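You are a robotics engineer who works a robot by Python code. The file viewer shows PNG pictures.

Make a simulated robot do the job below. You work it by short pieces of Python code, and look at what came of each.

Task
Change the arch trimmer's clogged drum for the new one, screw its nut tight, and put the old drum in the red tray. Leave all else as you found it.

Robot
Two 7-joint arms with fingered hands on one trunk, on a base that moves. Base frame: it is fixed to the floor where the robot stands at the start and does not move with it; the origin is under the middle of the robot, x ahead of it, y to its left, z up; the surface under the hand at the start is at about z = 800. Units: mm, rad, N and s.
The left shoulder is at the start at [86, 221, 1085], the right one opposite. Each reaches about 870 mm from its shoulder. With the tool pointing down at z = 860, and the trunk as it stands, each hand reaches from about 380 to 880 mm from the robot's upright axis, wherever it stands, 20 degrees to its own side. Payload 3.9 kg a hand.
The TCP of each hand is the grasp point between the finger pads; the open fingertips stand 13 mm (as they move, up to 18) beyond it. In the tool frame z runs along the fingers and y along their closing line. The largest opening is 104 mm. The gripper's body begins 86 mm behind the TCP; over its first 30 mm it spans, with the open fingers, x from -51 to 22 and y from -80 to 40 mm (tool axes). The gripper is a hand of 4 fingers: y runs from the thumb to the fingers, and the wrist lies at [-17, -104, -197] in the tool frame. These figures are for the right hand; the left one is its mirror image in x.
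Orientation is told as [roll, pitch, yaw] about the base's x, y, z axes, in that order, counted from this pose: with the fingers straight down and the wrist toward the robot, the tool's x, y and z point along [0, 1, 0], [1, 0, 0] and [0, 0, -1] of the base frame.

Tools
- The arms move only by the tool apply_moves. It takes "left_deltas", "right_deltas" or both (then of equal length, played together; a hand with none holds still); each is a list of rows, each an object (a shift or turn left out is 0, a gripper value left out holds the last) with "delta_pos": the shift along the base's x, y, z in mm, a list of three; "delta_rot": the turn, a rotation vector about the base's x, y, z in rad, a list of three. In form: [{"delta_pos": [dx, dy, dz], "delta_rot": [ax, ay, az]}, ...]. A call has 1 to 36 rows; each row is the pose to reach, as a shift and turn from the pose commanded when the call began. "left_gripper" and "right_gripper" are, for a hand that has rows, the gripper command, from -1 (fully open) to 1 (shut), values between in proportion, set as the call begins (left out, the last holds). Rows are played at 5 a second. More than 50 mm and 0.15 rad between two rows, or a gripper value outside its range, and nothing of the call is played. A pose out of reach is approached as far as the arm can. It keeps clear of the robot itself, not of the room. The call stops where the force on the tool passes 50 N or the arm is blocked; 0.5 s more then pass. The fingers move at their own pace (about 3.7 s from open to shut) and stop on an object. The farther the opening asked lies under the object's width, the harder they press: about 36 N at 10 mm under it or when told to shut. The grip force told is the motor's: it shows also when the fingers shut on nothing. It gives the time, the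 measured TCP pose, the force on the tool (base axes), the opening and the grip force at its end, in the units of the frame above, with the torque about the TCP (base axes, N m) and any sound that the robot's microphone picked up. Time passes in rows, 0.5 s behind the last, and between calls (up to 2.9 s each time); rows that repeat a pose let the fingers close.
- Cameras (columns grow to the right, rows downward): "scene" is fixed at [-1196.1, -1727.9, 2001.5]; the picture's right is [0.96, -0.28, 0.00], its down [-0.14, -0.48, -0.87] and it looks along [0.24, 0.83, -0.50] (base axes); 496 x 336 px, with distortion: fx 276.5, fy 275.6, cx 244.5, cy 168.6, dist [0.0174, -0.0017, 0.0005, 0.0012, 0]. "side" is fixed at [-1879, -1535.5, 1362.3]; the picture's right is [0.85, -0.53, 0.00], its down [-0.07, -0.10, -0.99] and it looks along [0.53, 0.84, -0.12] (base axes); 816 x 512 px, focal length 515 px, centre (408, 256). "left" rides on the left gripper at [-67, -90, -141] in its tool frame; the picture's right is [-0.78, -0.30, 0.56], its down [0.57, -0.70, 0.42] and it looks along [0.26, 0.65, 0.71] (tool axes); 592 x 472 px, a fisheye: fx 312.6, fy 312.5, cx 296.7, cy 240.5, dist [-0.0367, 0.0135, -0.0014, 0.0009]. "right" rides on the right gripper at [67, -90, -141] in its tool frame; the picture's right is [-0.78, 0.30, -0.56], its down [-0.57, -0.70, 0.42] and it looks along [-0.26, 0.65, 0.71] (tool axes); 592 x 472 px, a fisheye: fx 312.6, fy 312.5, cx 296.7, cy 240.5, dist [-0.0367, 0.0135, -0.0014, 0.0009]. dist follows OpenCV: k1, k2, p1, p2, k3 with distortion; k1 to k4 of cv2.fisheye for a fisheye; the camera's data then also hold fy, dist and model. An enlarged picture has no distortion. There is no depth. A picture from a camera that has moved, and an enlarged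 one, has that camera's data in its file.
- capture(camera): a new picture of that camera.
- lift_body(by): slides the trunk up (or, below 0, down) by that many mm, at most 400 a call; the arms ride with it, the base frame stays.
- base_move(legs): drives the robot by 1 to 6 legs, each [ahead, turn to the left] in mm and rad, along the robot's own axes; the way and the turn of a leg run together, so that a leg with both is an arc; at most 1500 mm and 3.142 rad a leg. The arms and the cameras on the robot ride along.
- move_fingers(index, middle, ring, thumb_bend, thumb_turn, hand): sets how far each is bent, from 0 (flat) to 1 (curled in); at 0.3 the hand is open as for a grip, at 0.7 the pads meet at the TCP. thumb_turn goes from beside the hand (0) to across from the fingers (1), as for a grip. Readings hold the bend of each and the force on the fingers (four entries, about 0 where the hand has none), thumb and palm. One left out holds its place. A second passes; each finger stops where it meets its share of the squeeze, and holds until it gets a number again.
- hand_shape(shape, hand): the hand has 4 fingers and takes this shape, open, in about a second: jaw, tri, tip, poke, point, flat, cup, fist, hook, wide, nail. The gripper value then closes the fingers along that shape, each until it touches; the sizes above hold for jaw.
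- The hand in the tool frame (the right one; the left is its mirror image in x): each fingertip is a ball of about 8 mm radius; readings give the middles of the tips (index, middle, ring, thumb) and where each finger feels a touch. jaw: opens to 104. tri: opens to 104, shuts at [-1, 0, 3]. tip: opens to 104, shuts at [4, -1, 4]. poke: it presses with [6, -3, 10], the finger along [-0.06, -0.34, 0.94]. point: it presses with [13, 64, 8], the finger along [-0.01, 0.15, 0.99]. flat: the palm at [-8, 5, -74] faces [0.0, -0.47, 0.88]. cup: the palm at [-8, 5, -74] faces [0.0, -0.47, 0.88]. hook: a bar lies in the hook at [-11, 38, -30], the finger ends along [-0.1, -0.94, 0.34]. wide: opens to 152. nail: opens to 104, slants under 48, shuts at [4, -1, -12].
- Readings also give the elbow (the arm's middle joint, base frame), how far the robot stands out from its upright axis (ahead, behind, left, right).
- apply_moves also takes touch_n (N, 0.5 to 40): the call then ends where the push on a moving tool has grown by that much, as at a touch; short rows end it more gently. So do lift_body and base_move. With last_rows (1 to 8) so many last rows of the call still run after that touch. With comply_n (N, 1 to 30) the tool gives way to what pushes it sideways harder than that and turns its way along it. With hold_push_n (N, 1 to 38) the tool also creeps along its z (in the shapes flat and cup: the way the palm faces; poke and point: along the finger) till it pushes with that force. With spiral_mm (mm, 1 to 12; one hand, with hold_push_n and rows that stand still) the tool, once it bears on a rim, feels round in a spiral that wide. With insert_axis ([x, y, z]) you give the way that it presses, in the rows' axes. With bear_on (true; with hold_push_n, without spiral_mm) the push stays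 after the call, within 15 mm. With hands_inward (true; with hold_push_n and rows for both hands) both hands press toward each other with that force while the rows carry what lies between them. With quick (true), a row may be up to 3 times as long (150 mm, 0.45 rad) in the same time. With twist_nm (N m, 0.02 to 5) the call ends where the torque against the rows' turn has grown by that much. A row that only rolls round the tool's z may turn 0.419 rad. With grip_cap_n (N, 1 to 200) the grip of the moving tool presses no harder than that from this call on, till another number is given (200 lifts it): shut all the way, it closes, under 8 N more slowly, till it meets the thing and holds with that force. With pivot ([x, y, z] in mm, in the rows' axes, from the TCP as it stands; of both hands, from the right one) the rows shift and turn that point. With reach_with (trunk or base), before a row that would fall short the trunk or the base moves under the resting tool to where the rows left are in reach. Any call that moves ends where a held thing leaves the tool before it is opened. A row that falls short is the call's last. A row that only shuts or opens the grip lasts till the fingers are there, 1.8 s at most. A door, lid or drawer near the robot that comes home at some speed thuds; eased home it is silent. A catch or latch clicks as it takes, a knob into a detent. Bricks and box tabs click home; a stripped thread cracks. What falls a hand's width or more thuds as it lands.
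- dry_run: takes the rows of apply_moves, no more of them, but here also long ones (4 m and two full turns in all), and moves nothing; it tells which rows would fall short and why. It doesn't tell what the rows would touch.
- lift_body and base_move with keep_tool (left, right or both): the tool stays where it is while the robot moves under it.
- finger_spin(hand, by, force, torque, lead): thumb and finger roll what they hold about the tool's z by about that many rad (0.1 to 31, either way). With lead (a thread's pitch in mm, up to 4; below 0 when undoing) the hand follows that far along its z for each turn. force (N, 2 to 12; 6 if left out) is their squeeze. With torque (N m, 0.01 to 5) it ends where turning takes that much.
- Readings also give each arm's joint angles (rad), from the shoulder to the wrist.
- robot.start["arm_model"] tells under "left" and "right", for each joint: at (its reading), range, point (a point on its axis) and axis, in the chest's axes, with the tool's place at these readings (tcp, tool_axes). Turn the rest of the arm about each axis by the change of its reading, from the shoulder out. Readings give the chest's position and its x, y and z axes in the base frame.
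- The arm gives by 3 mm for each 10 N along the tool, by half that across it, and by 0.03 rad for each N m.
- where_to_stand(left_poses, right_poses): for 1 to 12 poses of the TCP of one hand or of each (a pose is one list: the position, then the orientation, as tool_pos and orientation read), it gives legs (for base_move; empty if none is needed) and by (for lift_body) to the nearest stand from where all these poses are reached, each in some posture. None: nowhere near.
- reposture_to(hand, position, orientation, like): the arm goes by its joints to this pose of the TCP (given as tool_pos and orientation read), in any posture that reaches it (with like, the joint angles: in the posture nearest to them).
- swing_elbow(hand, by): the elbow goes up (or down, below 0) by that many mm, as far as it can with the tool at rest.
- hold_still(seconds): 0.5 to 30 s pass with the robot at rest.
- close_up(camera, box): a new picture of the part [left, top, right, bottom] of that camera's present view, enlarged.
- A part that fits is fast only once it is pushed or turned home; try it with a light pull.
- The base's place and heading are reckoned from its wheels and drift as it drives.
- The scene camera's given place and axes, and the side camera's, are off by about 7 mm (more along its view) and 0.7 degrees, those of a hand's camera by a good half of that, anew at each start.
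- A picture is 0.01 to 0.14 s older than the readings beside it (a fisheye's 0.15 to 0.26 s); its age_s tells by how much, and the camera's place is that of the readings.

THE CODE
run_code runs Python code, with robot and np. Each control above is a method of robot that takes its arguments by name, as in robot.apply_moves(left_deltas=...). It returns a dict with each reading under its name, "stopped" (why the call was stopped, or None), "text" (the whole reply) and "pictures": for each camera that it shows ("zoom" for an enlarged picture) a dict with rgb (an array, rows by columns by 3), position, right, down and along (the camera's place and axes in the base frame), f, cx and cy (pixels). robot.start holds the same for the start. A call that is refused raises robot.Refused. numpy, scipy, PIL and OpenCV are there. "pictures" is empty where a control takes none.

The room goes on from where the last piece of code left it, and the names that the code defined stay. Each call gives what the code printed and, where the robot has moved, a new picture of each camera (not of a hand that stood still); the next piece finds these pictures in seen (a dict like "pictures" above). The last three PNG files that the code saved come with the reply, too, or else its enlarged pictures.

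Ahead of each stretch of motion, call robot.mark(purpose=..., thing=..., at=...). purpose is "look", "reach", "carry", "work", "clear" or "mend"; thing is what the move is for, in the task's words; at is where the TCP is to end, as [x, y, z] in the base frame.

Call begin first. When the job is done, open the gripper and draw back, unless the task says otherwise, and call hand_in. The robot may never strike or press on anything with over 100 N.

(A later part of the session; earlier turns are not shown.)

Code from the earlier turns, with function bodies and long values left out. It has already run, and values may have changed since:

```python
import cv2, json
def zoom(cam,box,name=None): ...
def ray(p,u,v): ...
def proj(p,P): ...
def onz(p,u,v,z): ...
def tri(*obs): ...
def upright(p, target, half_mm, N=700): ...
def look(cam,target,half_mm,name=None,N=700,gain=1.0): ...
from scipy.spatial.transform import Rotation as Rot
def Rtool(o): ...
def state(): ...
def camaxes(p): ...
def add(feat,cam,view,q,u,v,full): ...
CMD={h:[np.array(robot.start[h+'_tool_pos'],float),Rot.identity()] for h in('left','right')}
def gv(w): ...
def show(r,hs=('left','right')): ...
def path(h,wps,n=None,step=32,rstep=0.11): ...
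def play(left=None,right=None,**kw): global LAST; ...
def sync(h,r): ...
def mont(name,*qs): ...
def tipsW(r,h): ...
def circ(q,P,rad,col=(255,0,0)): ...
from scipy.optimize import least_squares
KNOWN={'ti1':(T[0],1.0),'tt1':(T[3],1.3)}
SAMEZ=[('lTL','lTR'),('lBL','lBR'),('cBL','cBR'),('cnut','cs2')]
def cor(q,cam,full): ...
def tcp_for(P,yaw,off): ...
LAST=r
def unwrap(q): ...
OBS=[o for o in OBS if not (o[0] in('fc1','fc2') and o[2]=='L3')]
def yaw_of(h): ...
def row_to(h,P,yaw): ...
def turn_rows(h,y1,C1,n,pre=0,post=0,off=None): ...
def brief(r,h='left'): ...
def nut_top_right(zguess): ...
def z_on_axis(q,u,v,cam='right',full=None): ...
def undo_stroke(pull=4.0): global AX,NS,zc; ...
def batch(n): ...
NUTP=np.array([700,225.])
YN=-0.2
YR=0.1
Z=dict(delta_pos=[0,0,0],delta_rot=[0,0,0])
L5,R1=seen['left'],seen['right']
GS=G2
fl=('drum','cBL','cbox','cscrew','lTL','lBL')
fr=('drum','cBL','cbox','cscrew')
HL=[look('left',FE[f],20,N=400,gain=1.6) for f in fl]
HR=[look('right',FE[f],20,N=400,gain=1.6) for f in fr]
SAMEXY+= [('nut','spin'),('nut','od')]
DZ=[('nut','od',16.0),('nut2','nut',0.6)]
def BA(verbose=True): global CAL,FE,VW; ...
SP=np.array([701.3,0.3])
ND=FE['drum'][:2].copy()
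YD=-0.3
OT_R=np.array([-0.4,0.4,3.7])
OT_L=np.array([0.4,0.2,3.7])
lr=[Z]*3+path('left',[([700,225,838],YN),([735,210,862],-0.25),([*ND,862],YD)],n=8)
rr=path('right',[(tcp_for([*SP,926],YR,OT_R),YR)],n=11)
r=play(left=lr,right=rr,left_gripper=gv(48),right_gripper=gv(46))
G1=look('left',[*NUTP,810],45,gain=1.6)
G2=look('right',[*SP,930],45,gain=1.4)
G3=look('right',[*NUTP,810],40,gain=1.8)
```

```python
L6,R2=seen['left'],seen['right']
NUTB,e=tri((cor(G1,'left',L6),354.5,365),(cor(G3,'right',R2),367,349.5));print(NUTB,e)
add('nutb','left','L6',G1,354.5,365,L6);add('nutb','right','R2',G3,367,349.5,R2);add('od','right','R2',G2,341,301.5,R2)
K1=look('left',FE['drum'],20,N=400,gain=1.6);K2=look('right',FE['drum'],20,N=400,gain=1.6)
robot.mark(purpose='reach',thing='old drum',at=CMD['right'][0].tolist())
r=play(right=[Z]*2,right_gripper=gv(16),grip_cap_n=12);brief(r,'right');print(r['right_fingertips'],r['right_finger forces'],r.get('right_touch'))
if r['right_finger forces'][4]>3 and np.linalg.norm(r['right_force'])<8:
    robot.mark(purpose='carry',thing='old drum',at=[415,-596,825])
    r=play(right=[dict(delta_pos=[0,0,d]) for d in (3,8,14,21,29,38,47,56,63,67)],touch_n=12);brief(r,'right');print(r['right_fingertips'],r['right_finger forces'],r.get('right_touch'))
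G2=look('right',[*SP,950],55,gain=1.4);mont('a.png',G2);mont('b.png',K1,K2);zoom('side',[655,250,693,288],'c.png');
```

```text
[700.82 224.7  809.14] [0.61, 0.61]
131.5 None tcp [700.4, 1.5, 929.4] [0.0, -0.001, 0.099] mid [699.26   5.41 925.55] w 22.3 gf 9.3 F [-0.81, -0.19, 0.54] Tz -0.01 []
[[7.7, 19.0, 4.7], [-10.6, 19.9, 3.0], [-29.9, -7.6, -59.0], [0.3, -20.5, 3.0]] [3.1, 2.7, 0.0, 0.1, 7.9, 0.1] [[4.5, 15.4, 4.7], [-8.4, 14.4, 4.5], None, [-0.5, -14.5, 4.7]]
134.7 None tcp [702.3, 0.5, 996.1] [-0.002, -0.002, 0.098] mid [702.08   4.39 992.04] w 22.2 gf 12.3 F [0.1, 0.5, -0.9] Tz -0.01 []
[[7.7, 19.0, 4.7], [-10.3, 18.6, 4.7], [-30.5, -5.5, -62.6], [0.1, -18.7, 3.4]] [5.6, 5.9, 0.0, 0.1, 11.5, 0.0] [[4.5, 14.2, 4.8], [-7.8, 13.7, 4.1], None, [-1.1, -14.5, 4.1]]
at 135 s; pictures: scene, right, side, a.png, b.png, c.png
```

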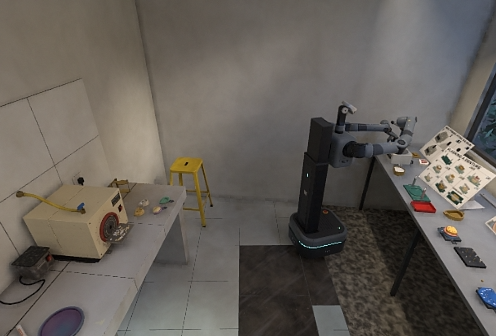

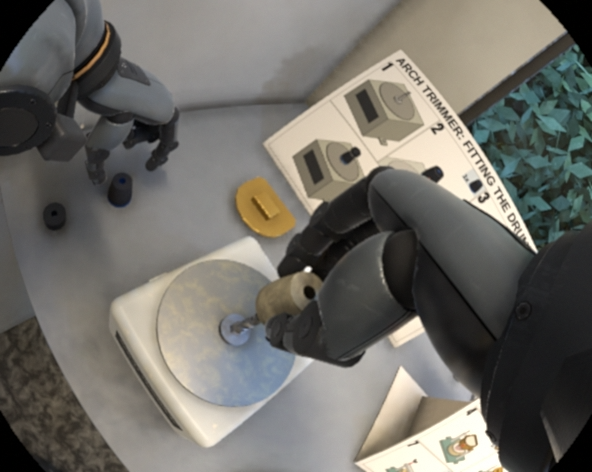

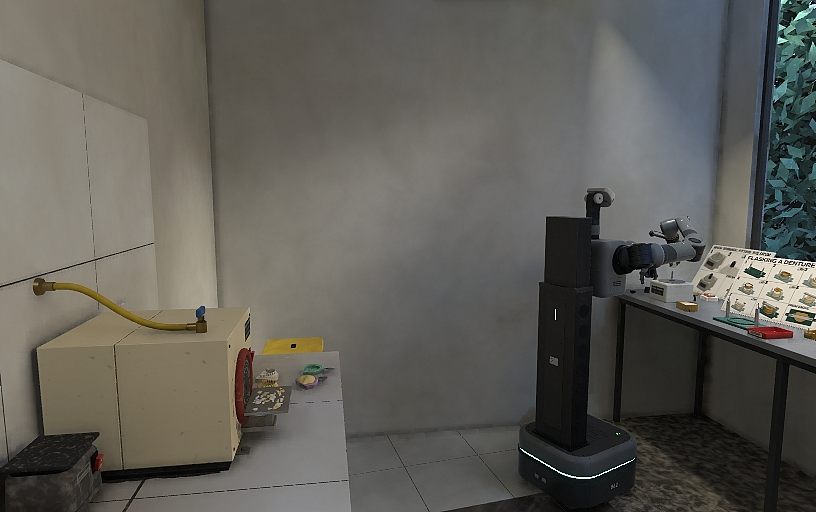

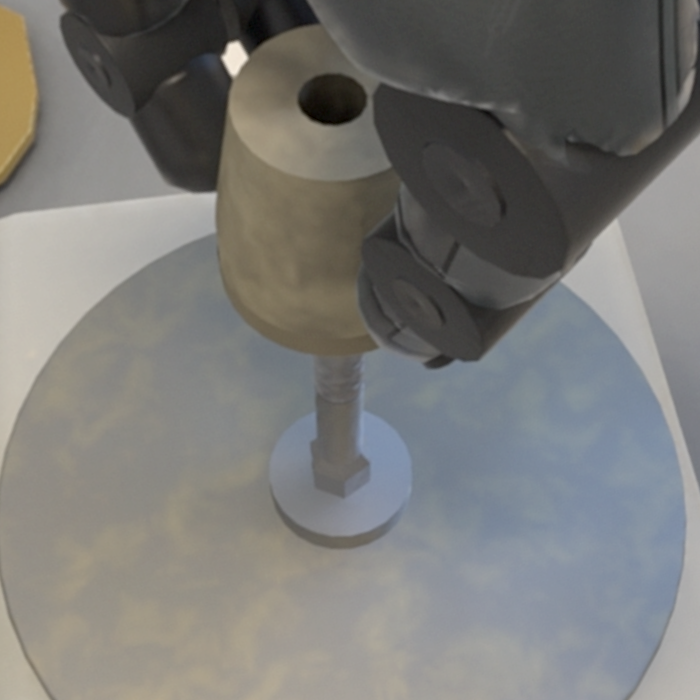

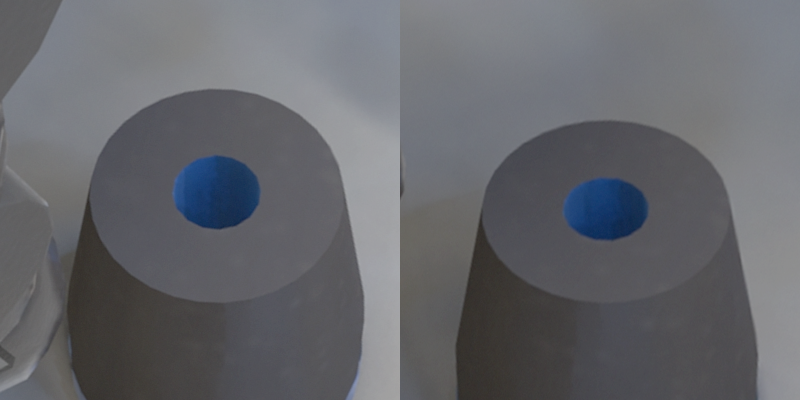

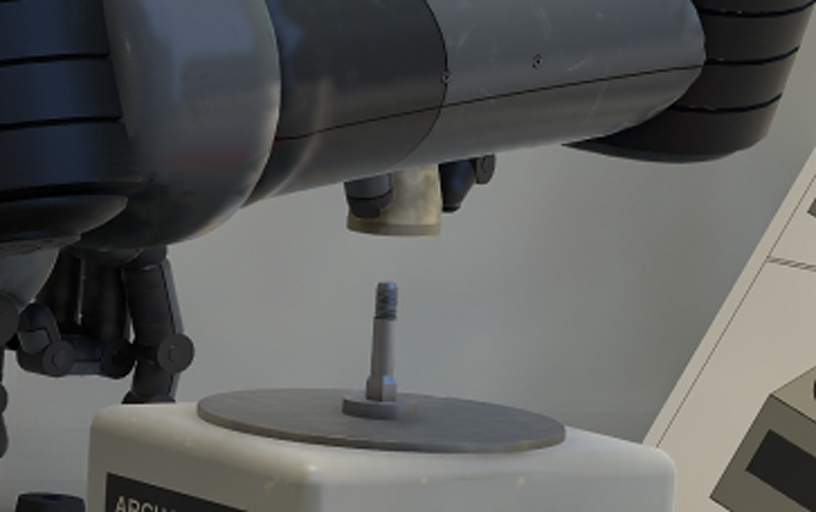

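```python
R3=seen['right'];HX=look('right',[*SP,915],16,gain=1.3)
add('drum','left','L6',K1,217,192,L6);add('drum','right','R2',K2,206,209,R2)
DZ.append(('drum','nutb',18.0));BA();print(FE['nutb'])
ND=FE['drum'][:2].copy()
robot.mark(purpose='reach',thing='new drum',at=[*ND,818])
r=robot.hand_shape(shape='tri',hand='left');brief(r)
CMD['left'][0]=np.array([782.4,188.4,862.0]);CMD['right'][0]=np.array([701.6,0.7,996.4])
robot.mark(purpose='carry',thing='old drum',at=[415,-596,825])
rr=path('right',[([570,-190,1003],-0.25),([435,-450,985],-0.68),([412,-590,890],-0.85)],step=40)
n=len(rr);print(n)
lr=path('left',[(tcp_for([*ND,814],YD,OT_L),YD)],n=8);lr=[Z]*(n-8)+lr
d=robot.dry_run(left_deltas=lr,right_deltas=rr)['text'];print(d)
if d.startswith('every'):
    r=play(left=lr,right=rr,left_gripper=gv(46));show(r)
    G1=look('left',[*ND,820],45,gain=1.6);G2=look('right',[415,-596,810],110);mont('a.png',G1,G2);mont('b.png',HX)
```

```text
cost 25.456670182518756
{'left': array([-1.83,  0.79,  2.54, -0.61,  9.01,  3.38]), 'right': array([ 3.61, -0.12, -2.63, -1.27, -5.16, -3.98])}
{'L0': array([ 0.22, -0.23,  0.04, -0.11,  0.04, -0.75]), 'L1': array([ 0.17,  0.22,  0.32, -0.16, -1.12,  1.1 ]), 'L2': array([-0.21, -0.36,  0.08, -0.02,  0.01, -0.02]), 'L3': array([-0.42, -0.15, -0.15, -0.63,  1.29,  0.08]), 'L5': array([-0.29, -0.43, -0.04,  0.98,  0.52, -0.47]), 'L6': array([ 0.46,  0.99, -0.14, -0.09,  0.19,  0.33]), 'R0': array([-0.18,  0.48, -0.26,  1.27, -0.15, -0.64]), 'R1': array([ 0.45,  0.21, -0.08, -1.43, -1.07,  0.12]), 'R2': array([-0.13, -0.69,  0.23,  0.07,  0.52,  0.22])}
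nut [701.48   0.27 959.43] [0.52 0.49 0.95]
spin [701.49   0.29 955.42] [0.53 0.49 1.02]
od [701.44   0.26 943.29] [0.53 0.49 0.98]
drum [782.88 188.69 831.95] [0.63 0.56 1.02]
[('cBL', 'R0', 0.46)]
[699.79 222.6  814.01]
135.6 None tcp [781.6, 189.8, 861.6] [0.0, 0.002, -0.299] mid [779.64 184.65 859.9 ] w 91.4 gf 0.0 F [-0.1, 0.1, -0.4] Tz -0.02 []
22
every row is in reach
left fingertips at the last pose, as now bent (base frame): [[837.0, 160.0, 816.0], [843.0, 182.0, 814.0], [785.0, 221.0, 872.0], [726.0, 207.0, 817.0]]
right fingertips at the last pose, as now bent (base frame): [[428.0, -598.0, 886.0], [415.0, -611.0, 886.0], [385.0, -606.0, 953.0], [398.0, -575.0, 887.0]]
t 141.1 stopped None
left
  tool_pos=[782.9, 190.0, 817.8]
  orientation=[0.0, 0.002, -0.299]
  force=[0.1, 0.8, -0.4]
  wrist_torque=[-0.03, 0.0, 0.0]
  grip_width=45.6
  finger_force=0.0
  fingertips=[[-10.0, 31.1, 3.7], [10.3, 30.0, 4.5], [29.3, -6.5, -53.3], [0.4, -31.4, 3.5]]
  finger forces=[0.0, 0.0, 0.0, 0.0, 0.0, 0.1]
  joint angles=[1.131, 0.668, -0.949, 1.042, 1.086, -0.944, 0.274]
  elbow=[346.5, 329.2, 1014.8]
right
  tool_pos=[411.1, -588.6, 889.2]
  orientation=[-0.003, -0.003, -0.851]
  force=[0.4, 0.5, -0.3]
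  wrist_torque=[0.03, 0.0, 0.03]
  grip_width=22.2
  finger_force=12.1
  fingertips=[[7.7, 19.0, 4.7], [-10.3, 18.6, 4.7], [-30.5, -5.5, -62.6], [0.1, -18.7, 3.4]]
  finger forces=[5.8, 5.9, 0.2, 0.1, 11.6, 0.0]
  joint angles=[0.728, 2.3, -1.197, 1.845, -1.581, 0.667, -2.22]
  elbow=[25.8, -459.7, 1236.0]
> right_touch: [[4.8, 14.3, 4.0], [-7.3, 13.9, 4.3], -, [-0.9, -13.9, 3.3]]
> left joints allow a turn about the tool's z of: [0.524, -1.222]
> right joints allow a turn about the tool's z of: [5.76, -0.349]
at 141 s; pictures: scene, right, left, side, a.png, b.png
```

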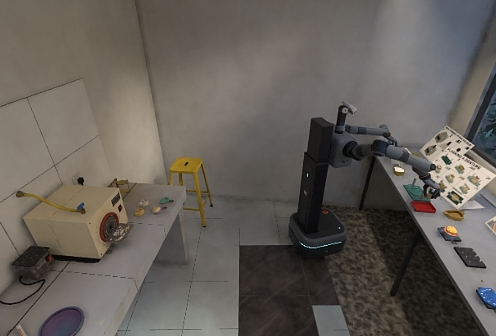

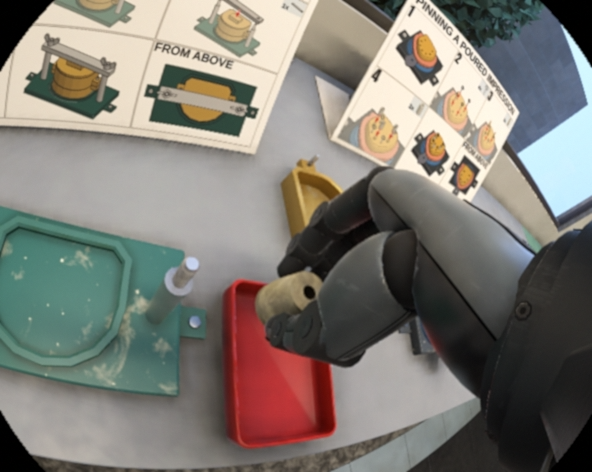

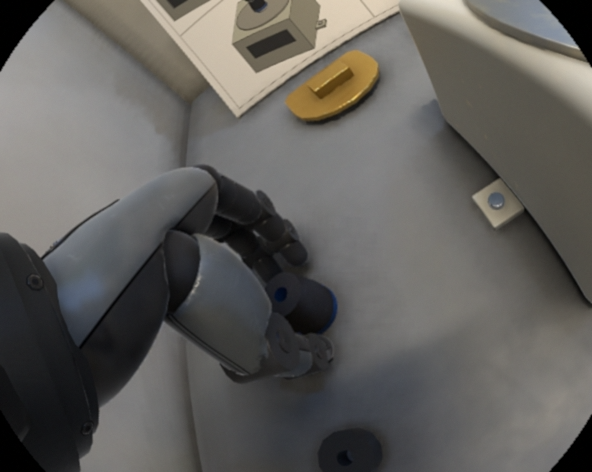

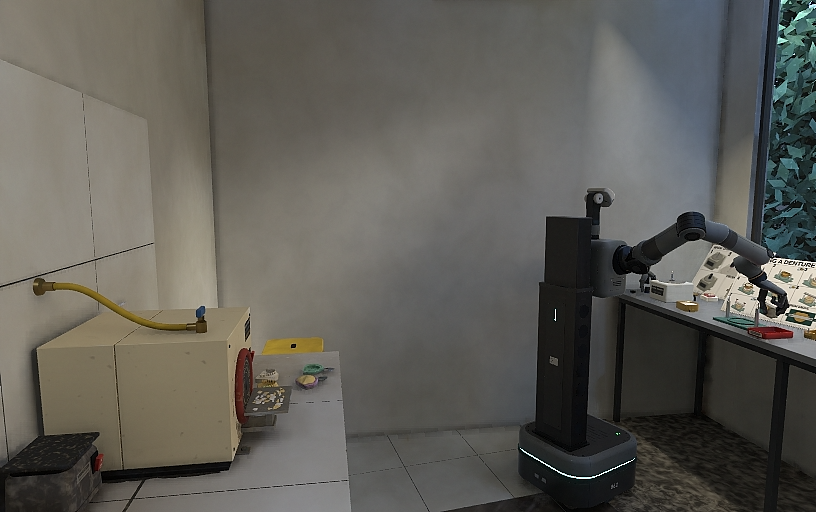

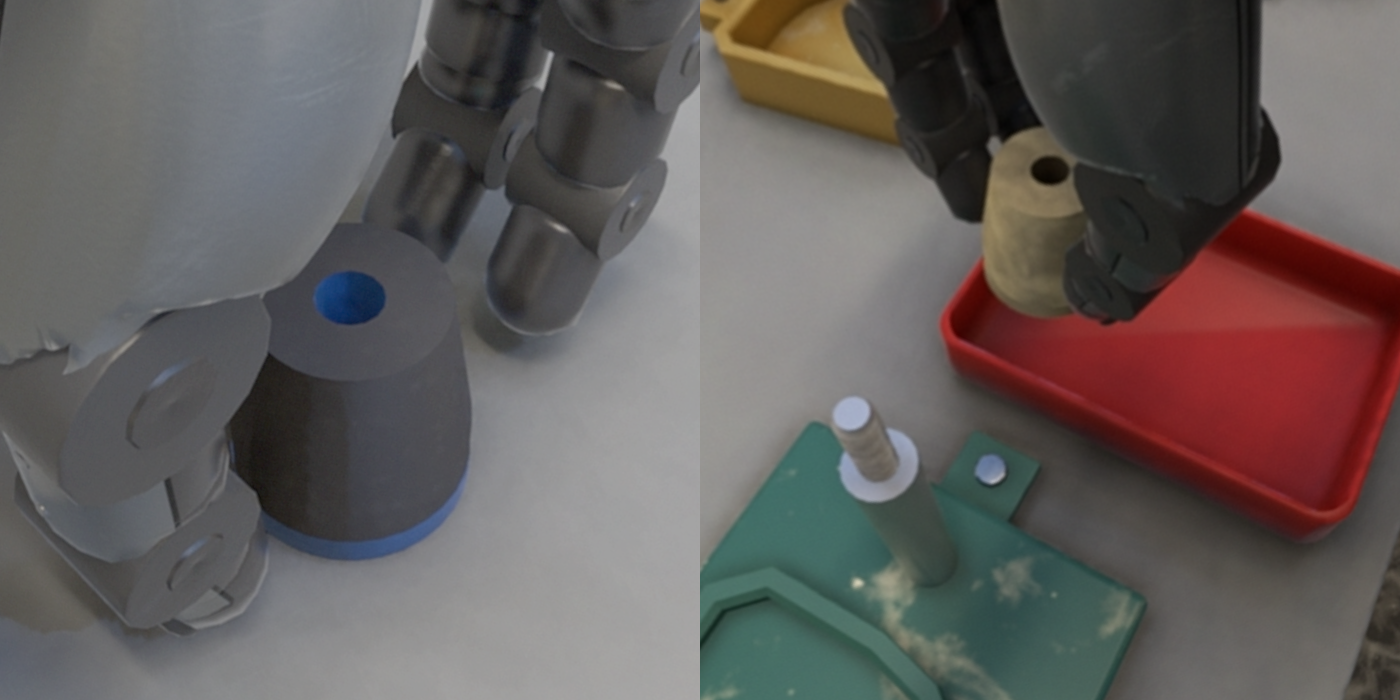

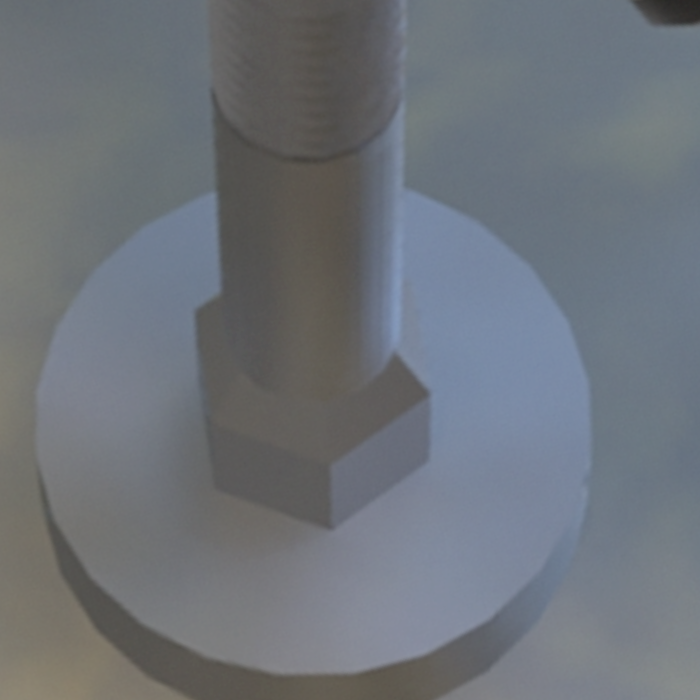

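```python
R4,L7=seen['right'],seen['left'];q=cor(R4,'right',R4)
c=[onz(q,*uv,818) for uv in [(224,278),(229,449),(338,436)]];print(c);TR=(c[0]+c[2])/2;print(TR)
print('drum now',onz(cor(G1,'left',L7),349.5,297.5,832))
add('drum','left','L7',G1,349.5,297.5,L7);GD0=G1
K3=look('left',FE['nutb'],20,N=400,gain=1.8)
robot.mark(purpose='carry',thing='old drum',at=[TR[0],TR[1],821])
rr=path('right',[([TR[0],TR[1],831],-0.8)],n=5)
print(robot.dry_run(right_deltas=rr+[row_to('right',[TR[0],TR[1],815],-0.8)])['text'])
r=play(right=rr);brief(r,'right')
if not r['stopped']:
    r=play(right=[dict(delta_pos=[0,0,-d]) for d in (3.5,6.5,8.5,10,11.5,13,14.5,16)],touch_n=2.5);brief(r,'right')
G2=look('right',[TR[0],TR[1],815],80);mont('a.png',G2);mont('b.png',K3)
```

```text
[array([ 452.29, -588.8 ,  818.  ]), array([ 330.51, -538.54,  818.  ]), array([ 289.45, -630.02,  818.  ])]
[ 370.87 -609.41  818.  ]
drum now [781.29 188.72 832.  ]
every row is in reach
right fingertips at the last pose, as now bent (base frame): [[388.0, -617.0, 811.0], [375.0, -630.0, 811.0], [344.0, -626.0, 878.0], [356.0, -595.0, 812.0]]
142.5 None tcp [368.7, -609.3, 831.1] [-0.002, -0.002, -0.804] mid [ 370.69 -606.84  827.24] w 21.1 gf 12.4 F [0.4, 1.0, -0.8] Tz -0.01 []
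143.9 stopped in row 5 (right hand): the force on the tool changed by as much as was asked; the commanded pose now lies on the row's line, as far along as the tool got tcp [369.8, -609.9, 823.6] [-0.003, -0.003, -0.805] mid [ 371.79 -607.44  819.74] w 21.1 gf 12.0 F [-0.8, -0.4, 1.0] Tz -0.03 []
at 144 s; pictures: scene, right, side, a.png, b.png
```

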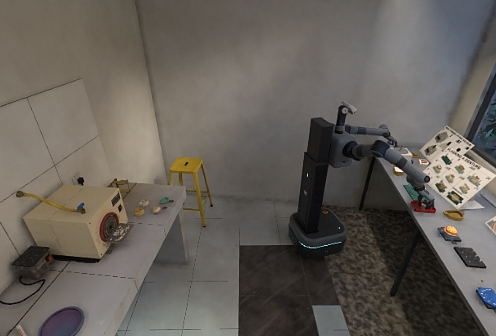

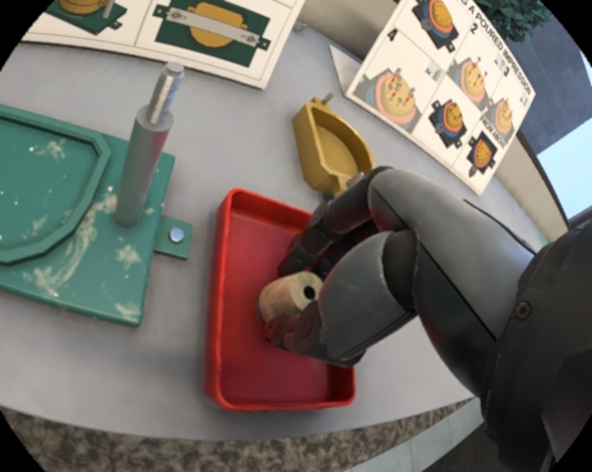

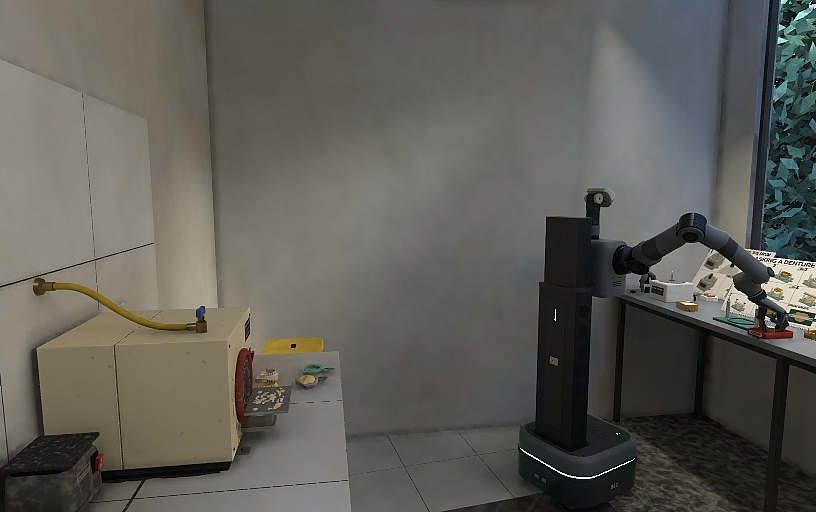

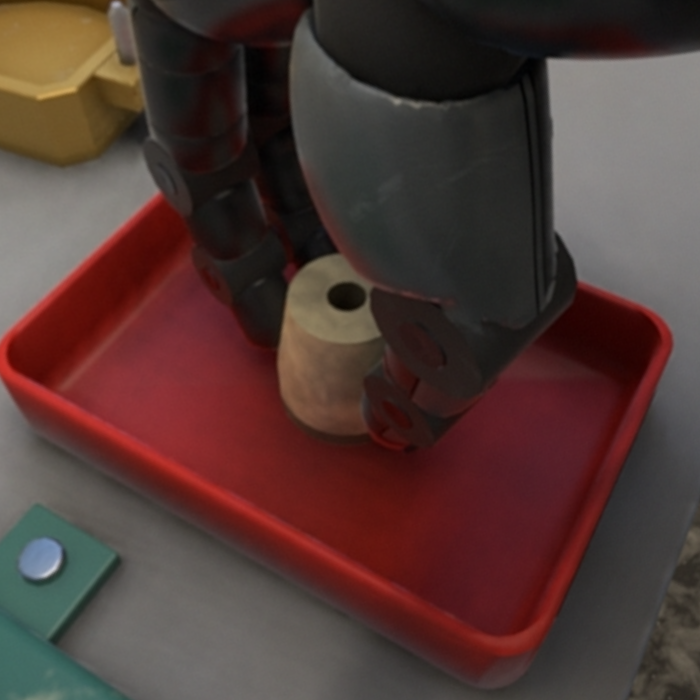

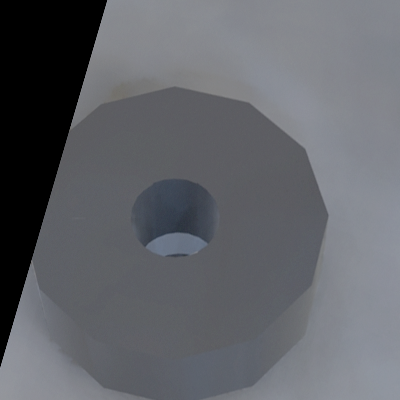

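```python
add('nutb','left','L7',K3,175.5,218,L7)
robot.mark(purpose='clear',thing='old drum',at=[335,-560,960])
rr=[Z]*3+path('right',[([370,-609,872],-0.8),([335,-560,960],-0.85)],n=8)
lr=[dict(delta_pos=[-1.6,-1.6,0])]*len(rr)
print(robot.dry_run(left_deltas=lr,right_deltas=rr)['text'].split('\n')[0])
r=play(left=lr,right=rr,left_gripper=gv(14),right_gripper=gv(42),grip_cap_n=14);show(r)
G1=look('left',[*ND,820],45,gain=1.6);G2=look('right',[TR[0],TR[1],815],90);mont('a.png',G1,G2)
```

```text
right hand would fall short: row 10, 11 (row 10: joint 2 at its end (1 is at the shoulder); short by 9.0 mm and 0.0 rad; another posture of the arm reaches the last pose; with reach_with the robot looks for a place from which the rows are in reach)
t 146.4 stopped None
left
  tool_pos=[780.8, 187.0, 818.5]
  orientation=[0.0, 0.0, -0.299]
  force=[0.1, -1.1, 2.2]
  wrist_torque=[0.0, 0.01, 0.0]
  grip_width=23.9
  finger_force=13.8
  fingertips=[[-9.0, 20.3, 4.3], [10.9, 18.8, 3.6], [29.7, -4.9, -64.5], [0.4, -20.0, 2.6]]
  finger forces=[6.1, 5.7, 0.1, 0.0, 11.2, 0.0]
  joint angles=[1.126, 0.674, -0.949, 1.059, 1.079, -0.948, 0.284]
  elbow=[348.1, 328.4, 1012.4]
right
  tool_pos=[346.3, -575.6, 942.8]
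  orientation=[0.003, 0.003, -0.825]
  force=[-0.2, -1.1, 0.1]
  wrist_torque=[-0.01, 0.0, -0.02]
  grip_width=41.4
  finger_force=0.1
  fingertips=[[9.0, 29.1, 3.8], [-11.0, 29.5, 3.7], [-30.4, -6.9, -53.8], [-0.6, -29.6, 3.0]]
  finger forces=[0.0, 0.1, 0.1, 0.0, 0.0, 0.1]
  joint angles=[1.292, 2.56, -1.538, 2.018, -1.59, 0.874, -2.452]
  elbow=[-65.5, -435.8, 1206.2]
> left_touch: [[-6.4, 15.0, 5.0], [9.1, 14.2, 6.3], -, [0.5, -13.8, 5.0]]
> right hand out of reach, approached as far as the arm can: row 10 (row 10: joint 2 at its end (1 is at the shoulder); short by 11.0 mm and 0.0 rad)
> left joints allow a turn about the tool's z of: [0.524, -1.222]
> right joints allow a turn about the tool's z of: [1.745, 0.0]
at 146 s; pictures: scene, right, left, side, a.png
```

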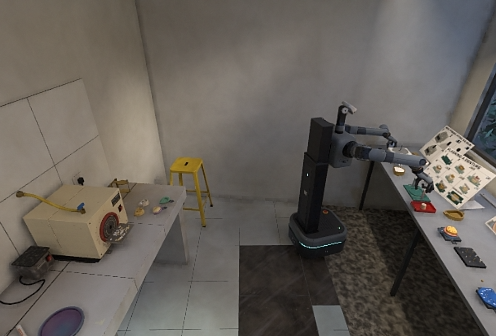

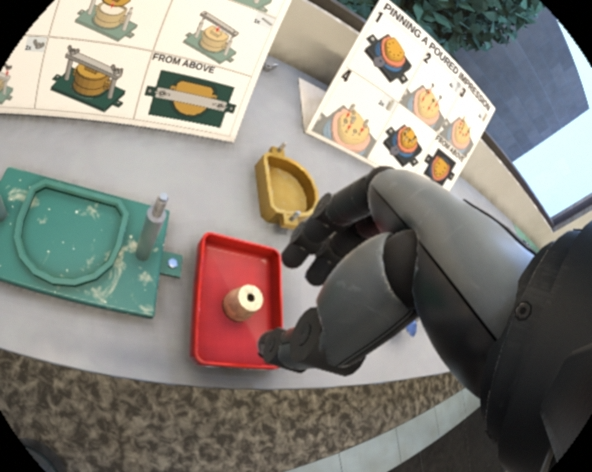

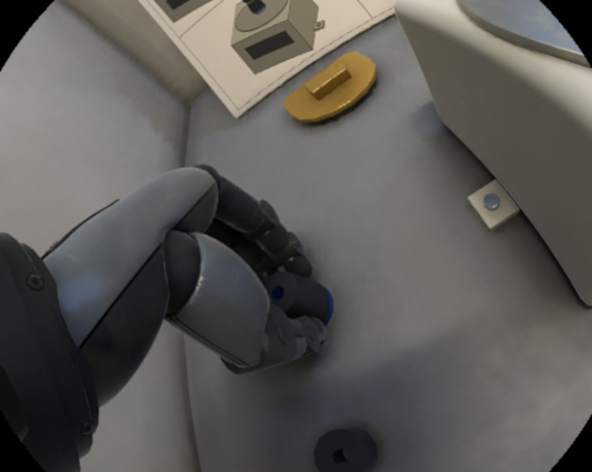

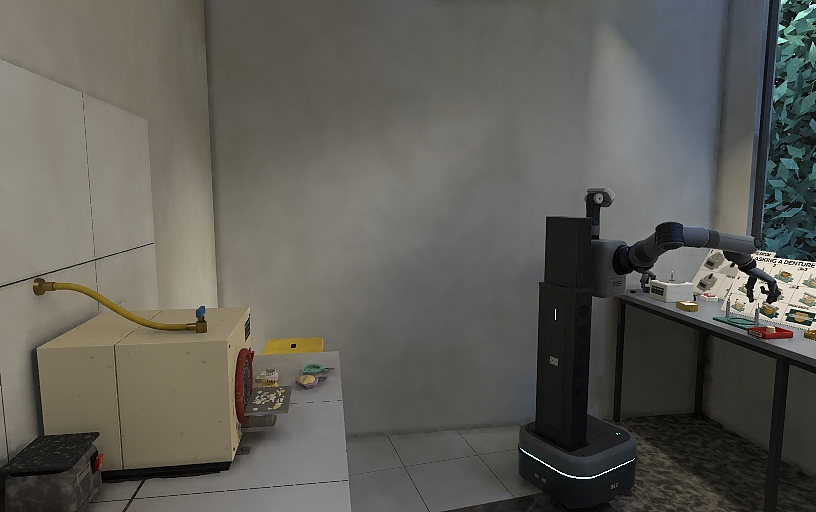

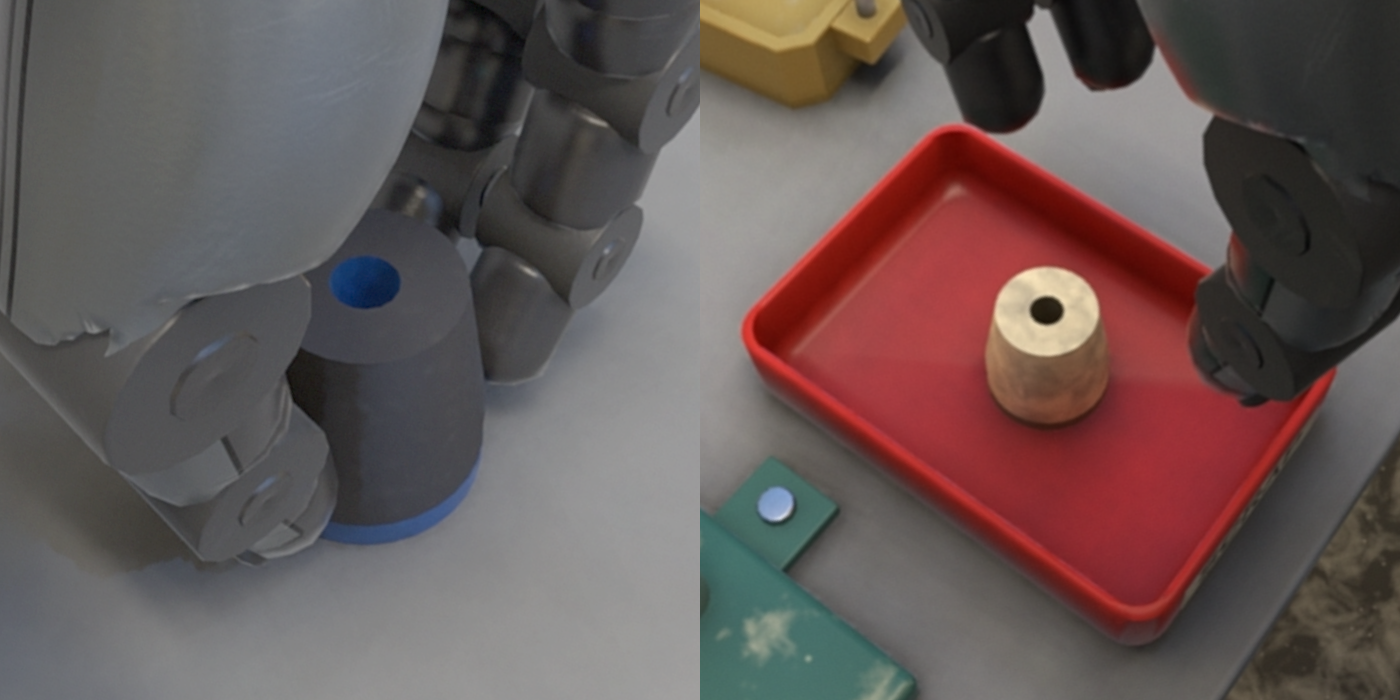

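```python
L8=seen['left'];Pd=onz(cor(G1,'left',L8),365.5,281,832);Rl=Rtool(r['left_orientation'])
DT=Rl.T@(Pd-r['left_tool_pos']);print('drum top in tool',DT,Pd)
OD=np.array([DT[0],DT[1],DT[2]+34])
CMD['left'][0]=np.array([781.1,187.3,818.0])
tg=tcp_for([*SP,964],YD,OD);print(tg)
robot.mark(purpose='carry',thing='new drum',at=tcp_for([*SP,909.3],YD,OD).tolist())
lr=path('left',[([780,182,900],YD),([745,100,985],YD),([712,25,994],YD),(tg,YD)],step=28)
d=robot.dry_run(left_deltas=lr)['text'];print(d)
if d.startswith('every'):
    r=play(left=lr);show(r,['left'])
    G1=look('left',[*SP,960],45,gain=1.6);mont('a.png',G1);GZ=zoom('side',[662,258,686,282],'b.png');print({a:b for a,b in GZ.items() if a!='rgb'})
```

```text
drum top in tool [  1.82   3.28 -13.5 ] [784.47 187.78 832.  ]
[697.63  -0.47 984.5 ]
every row is in reach
left fingertips at the last pose, as now bent (base frame): [[714.0, -15.0, 980.0], [719.0, 5.0, 980.0], [702.0, 30.0, 1048.0], [679.0, 6.0, 982.0]]
t 149.8 stopped None
left
  tool_pos=[697.5, -0.0, 984.2]
  orientation=[0.001, 0.001, -0.298]
  force=[0.1, -0.4, -1.4]
  wrist_torque=[0.03, -0.02, -0.04]
  grip_width=23.7
  finger_force=13.6
  fingertips=[[-9.0, 20.3, 4.3], [10.7, 19.3, 2.6], [29.7, -4.9, -64.5], [0.4, -20.0, 2.6]]
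  finger forces=[5.6, 5.3, 0.0, 0.0, 10.5, 0.0]
  joint angles=[1.377, 0.6, -0.958, 1.438, 1.002, -1.349, 0.759]
  elbow=[372.7, 288.9, 1074.1]
> left_touch: [[-7.0, 15.7, 4.9], [8.8, 14.0, 5.2], -, [-0.4, -13.9, 5.6]]
> left joints allow a turn about the tool's z of: [1.222, -1.396]
{'position': array([-1879. , -1535.5,  1362.3]), 'right': array([ 0.85, -0.53,  0.  ]), 'down': array([-0.07, -0.1 , -0.99]), 'along': array([ 0.53,  0.84, -0.12]), 'f': 8240.3, 'cx': -3848.0, 'cy': 32.0, 'age_s': 0.109}
at 150 s; pictures: scene, left, side, a.png, b.png
```

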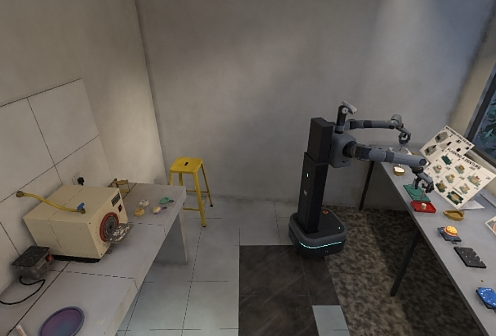

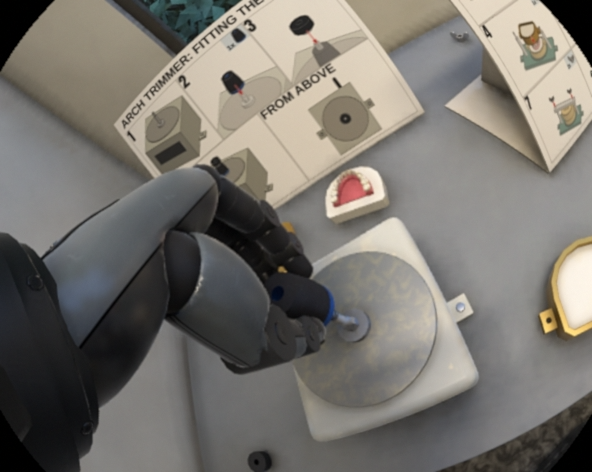

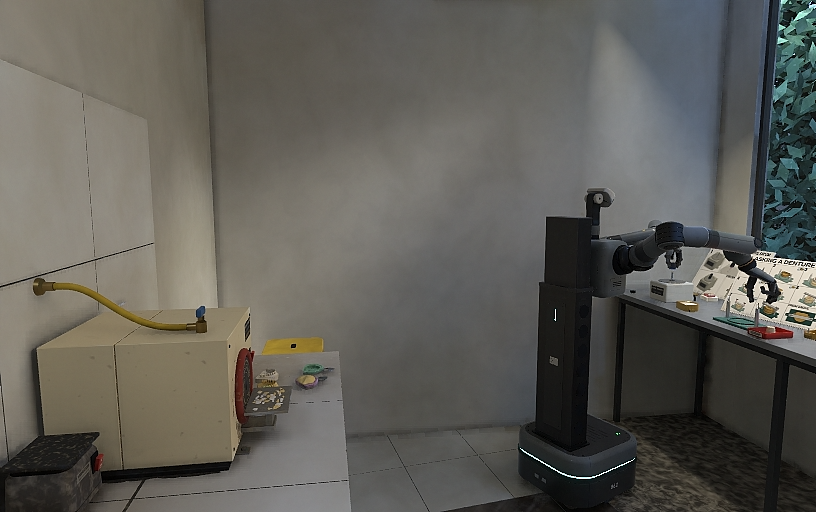

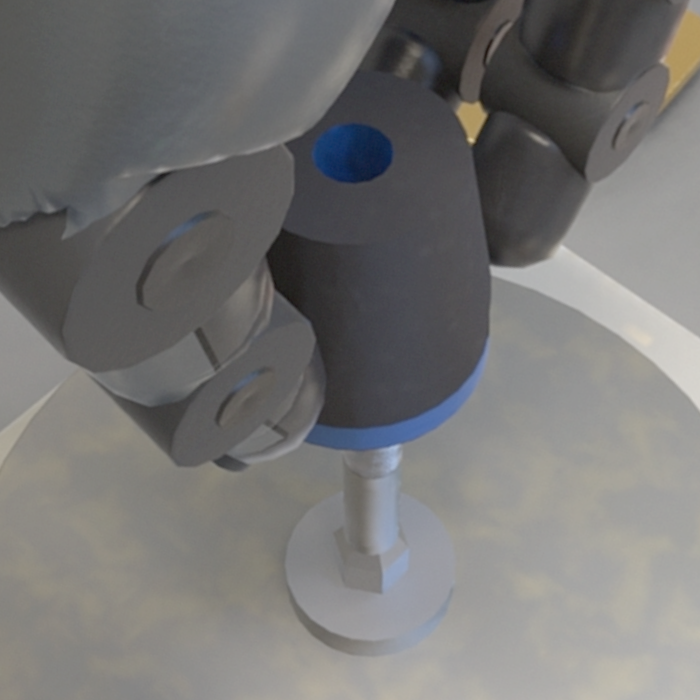

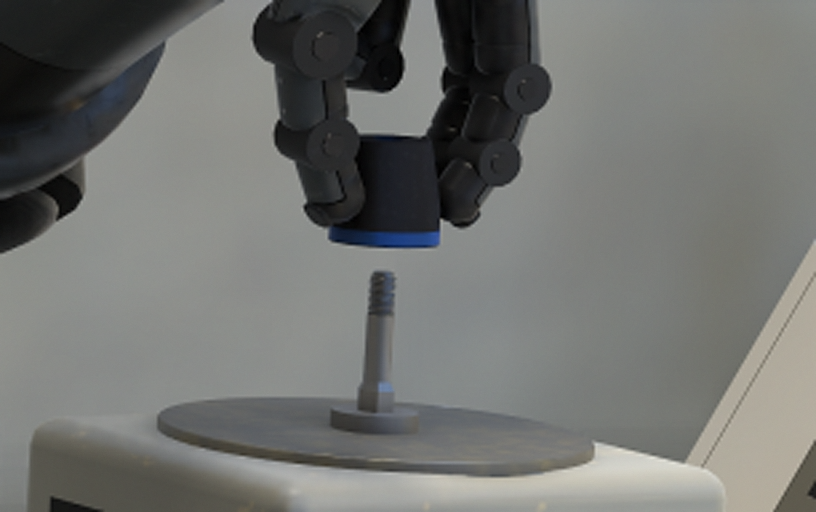

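```python
from scipy.ndimage import map_coordinates,gaussian_filter
L9=seen['left'];G9=cor(look('left',[*SP,962],45,gain=2.0,N=900),'left',L9)
def circ_pts(q,C,axis,rad,angs):
    # angle 0 = toward the camera, positive = picture right
    axis=np.array(axis)/np.linalg.norm(axis);e2=np.array(q['right'])-axis*(axis@q['right']);e2/=np.linalg.norm(e2);e1=np.cross(e2,axis)
    a=np.radians(angs);return np.array(C)+rad*(np.cos(a)[:,None]*e1+np.sin(a)[:,None]*e2)
def edge_pts(q,C,axis,rad,angs,win):
    im=gaussian_filter(q['rgb'].astype(float),(1.2,1.2,0))
    uv=proj(q,circ_pts(q,C,axis,rad,angs));t=proj(q,circ_pts(q,C,axis,rad,angs+0.5))-uv;t/=np.linalg.norm(t,axis=1)[:,None];nn=np.c_[t[:,1],-t[:,0]]
    s=np.arange(-win,win+.01,0.25);P=uv[:,None]+s[None,:,None]*nn[:,None]
    v=np.stack([map_coordinates(im[...,c],[P[...,1],P[...,0]],order=3) for c in range(3)],-1)
    g=np.linalg.norm(np.gradient(v,axis=1),axis=2);k=g.argmax(1)
    return P[np.arange(len(k)),k],nn
def fit_circles(q,model,x0,wins=(10,6,4,3),name=None,prior=None):
    x=np.array(x0,float)
    for w in wins:
        E=[edge_pts(q,*c,w) for c in model(x)]
        f=lambda x:np.concatenate([((proj(q,circ_pts(q,*c))-e[0])*e[1]).sum(1) for c,e in zip(model(x),E)]+([prior(x)] if prior else []))
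        s=least_squares(f,x,loss='soft_l1',f_scale=0.7,x_scale='jac');x=s.x
    im=np.ascontiguousarray(q['rgb'].copy())
    for c in model(x):
        for u,v in proj(q,circ_pts(q,*c)): cv2.circle(im,(int(round(u)),int(round(v))),1,(255,255,0),-1)
    return x,float(np.median(np.abs(s.fun))),dict(rgb=im)
ar=lambda a,b,st=4:np.arange(a,b,st).astype(float)
def drum_model(B,ax,rh=4.3,rt=12.5,rb=16,hb=4,H=34):
    ax=np.array(ax)/np.linalg.norm(ax);B=np.array(B)
    return [(B+H*ax,ax,rh,ar(0,360,10)),(B+H*ax,ax,rt,ar(-35,125)),(B+hb*ax,ax,rb,ar(-20,70,3)),(B,ax,rb,ar(-20,70,3))]
g0=cor(GD0,'left',L7)
x,e,o0=fit_circles(g0,lambda x:drum_model(x[:3],[0,0,1],x[3],x[4],16,x[5],x[6]),[781.3,188.7,798,4.3,12.5,4,34]);print(x,e);DIM=x[3:]
T0=onz(cor(G1,'left',L9),352,153,997.7);print(T0)
x,e,o1=fit_circles(G9,lambda x:drum_model(x[:3],[x[3],x[4],1],DIM[0],DIM[1],16,DIM[2],DIM[3]),[T0[0]-1,T0[1]-2.3,963.7,0.03,0.068],wins=(12,10,6,4,3));print(x,np.degrees(x[3:]),e);DP=x
x,e,o2=fit_circles(G9,lambda x:[([x[0],x[1],909.3],[0,0,1],x[2],np.r_[ar(-150,150)])],[*SP,13],wins=(10,6,4,3));print(x,e);FL=x
mont('a.png',o0);mont('b.png',o1,o2)
```

```text
[779.62 188.17 801.07   4.19  12.36   4.61  33.  ] 0.24734238574319364
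[701.02   0.47 997.7 ]
[698.42  -0.88 967.42   0.01   0.02] [0.74 0.9 ] 0.4853675191508978
[701.42   0.56  12.75] 1.90093521982246
at 150 s; pictures: a.png, b.png
```

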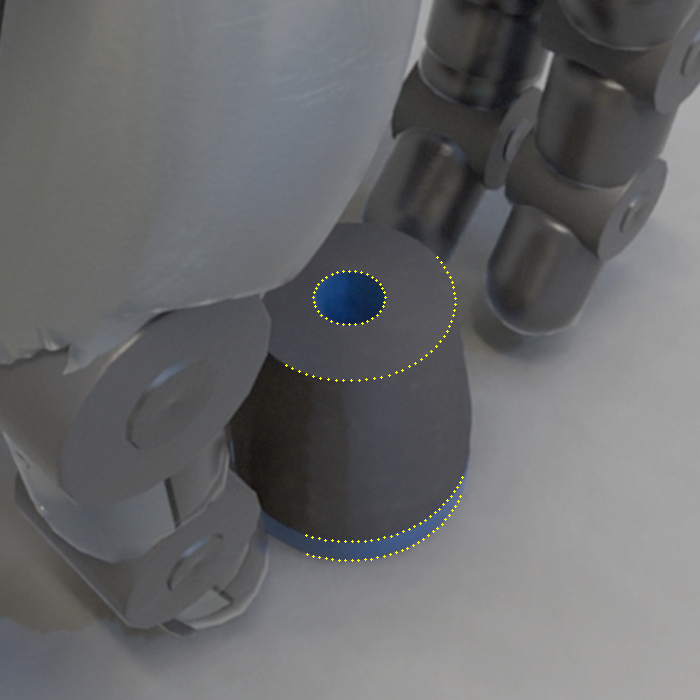

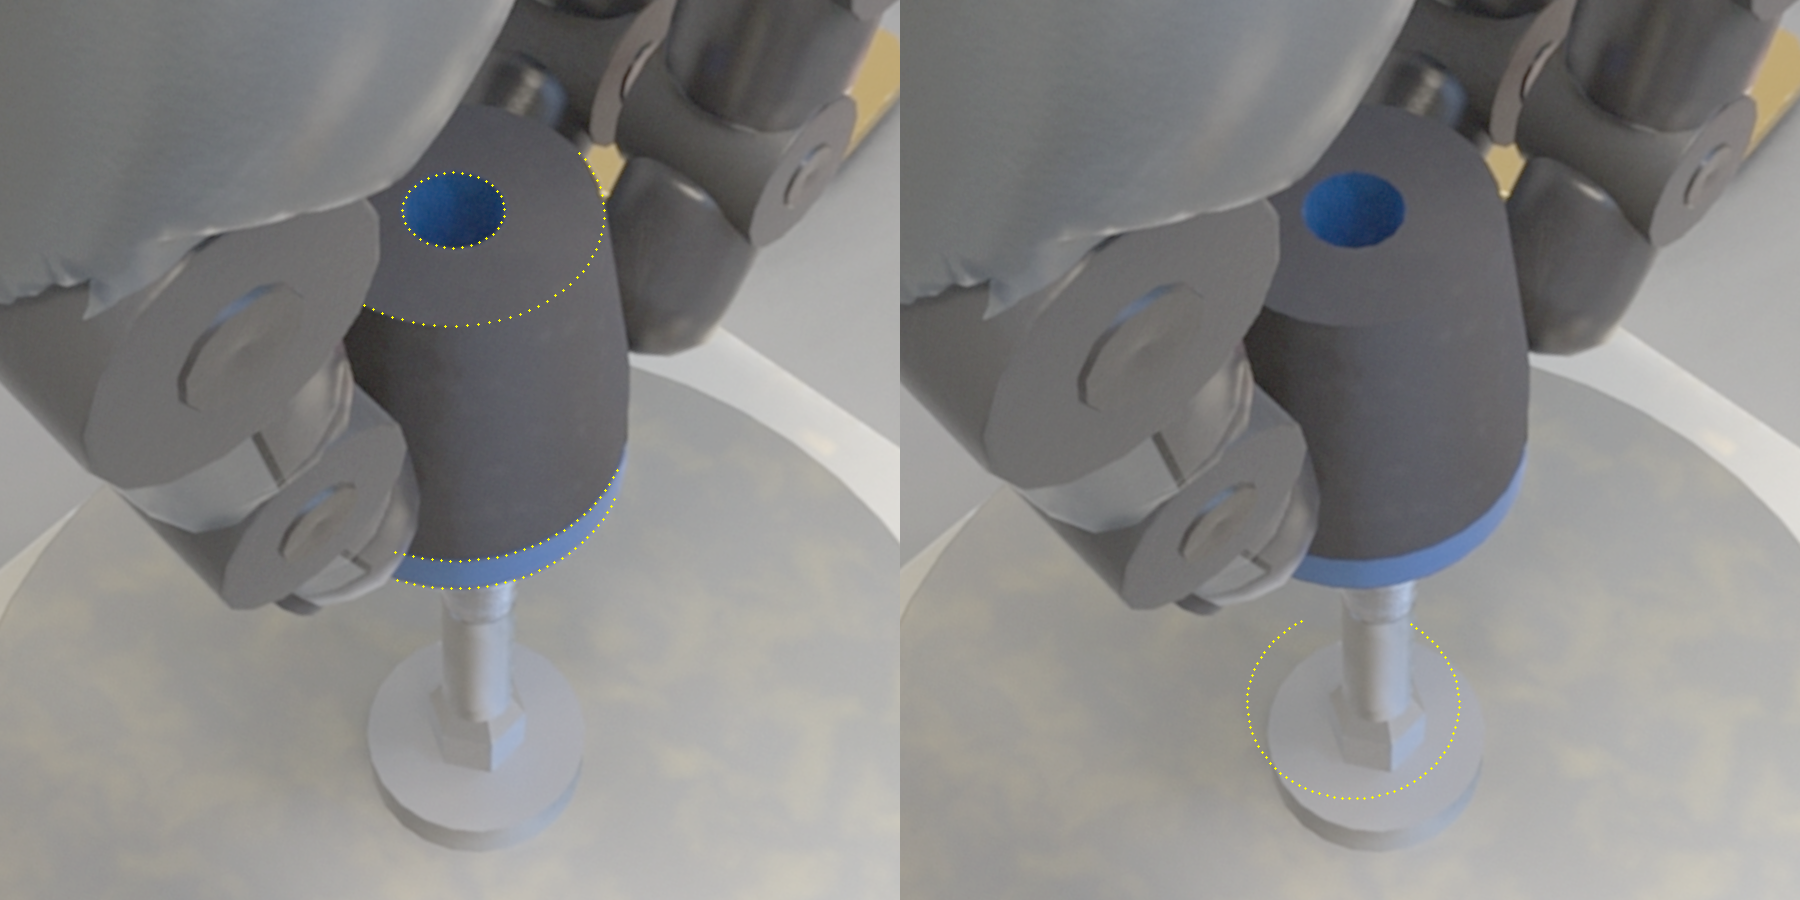

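```python
print(LAST['robot x, y, heading'],LAST['chest position'],LAST['chest axes'],L9['position'],L9['age_s'])
fl=('cnut','cs2','cBR','scr','fh','nutb')
HL=[look('left',FE[f],25,N=400,gain=1.3) for f in fl];mont('a.png',*HL[:3]);mont('b.png',*HL[3:])
P=onz(G9,476,734,909.3);print(P)
x,e,o2=fit_circles(G9,lambda x:[([x[0],x[1],909.3],[0,0,1],x[2],np.r_[ar(-150,150)])],[*P[:2],13],wins=(6,4,3));print(x,e);FL=x
mont('c.png',o2)
```

```text
[1.4, -2.7, 0.002] [0.3, 0.1, 1075.1] [[1.0, 0.0, -0.0001], [0.0, 1.0, 0.0003], [0.0001, -0.0003, 1.0]] [ 592.8  -39.6 1124.7] 0.216
[698.18  -3.54 909.3 ]
[698.68  -3.34  12.93] 0.25842213706996314
at 150 s; pictures: a.png, b.png, c.png
```

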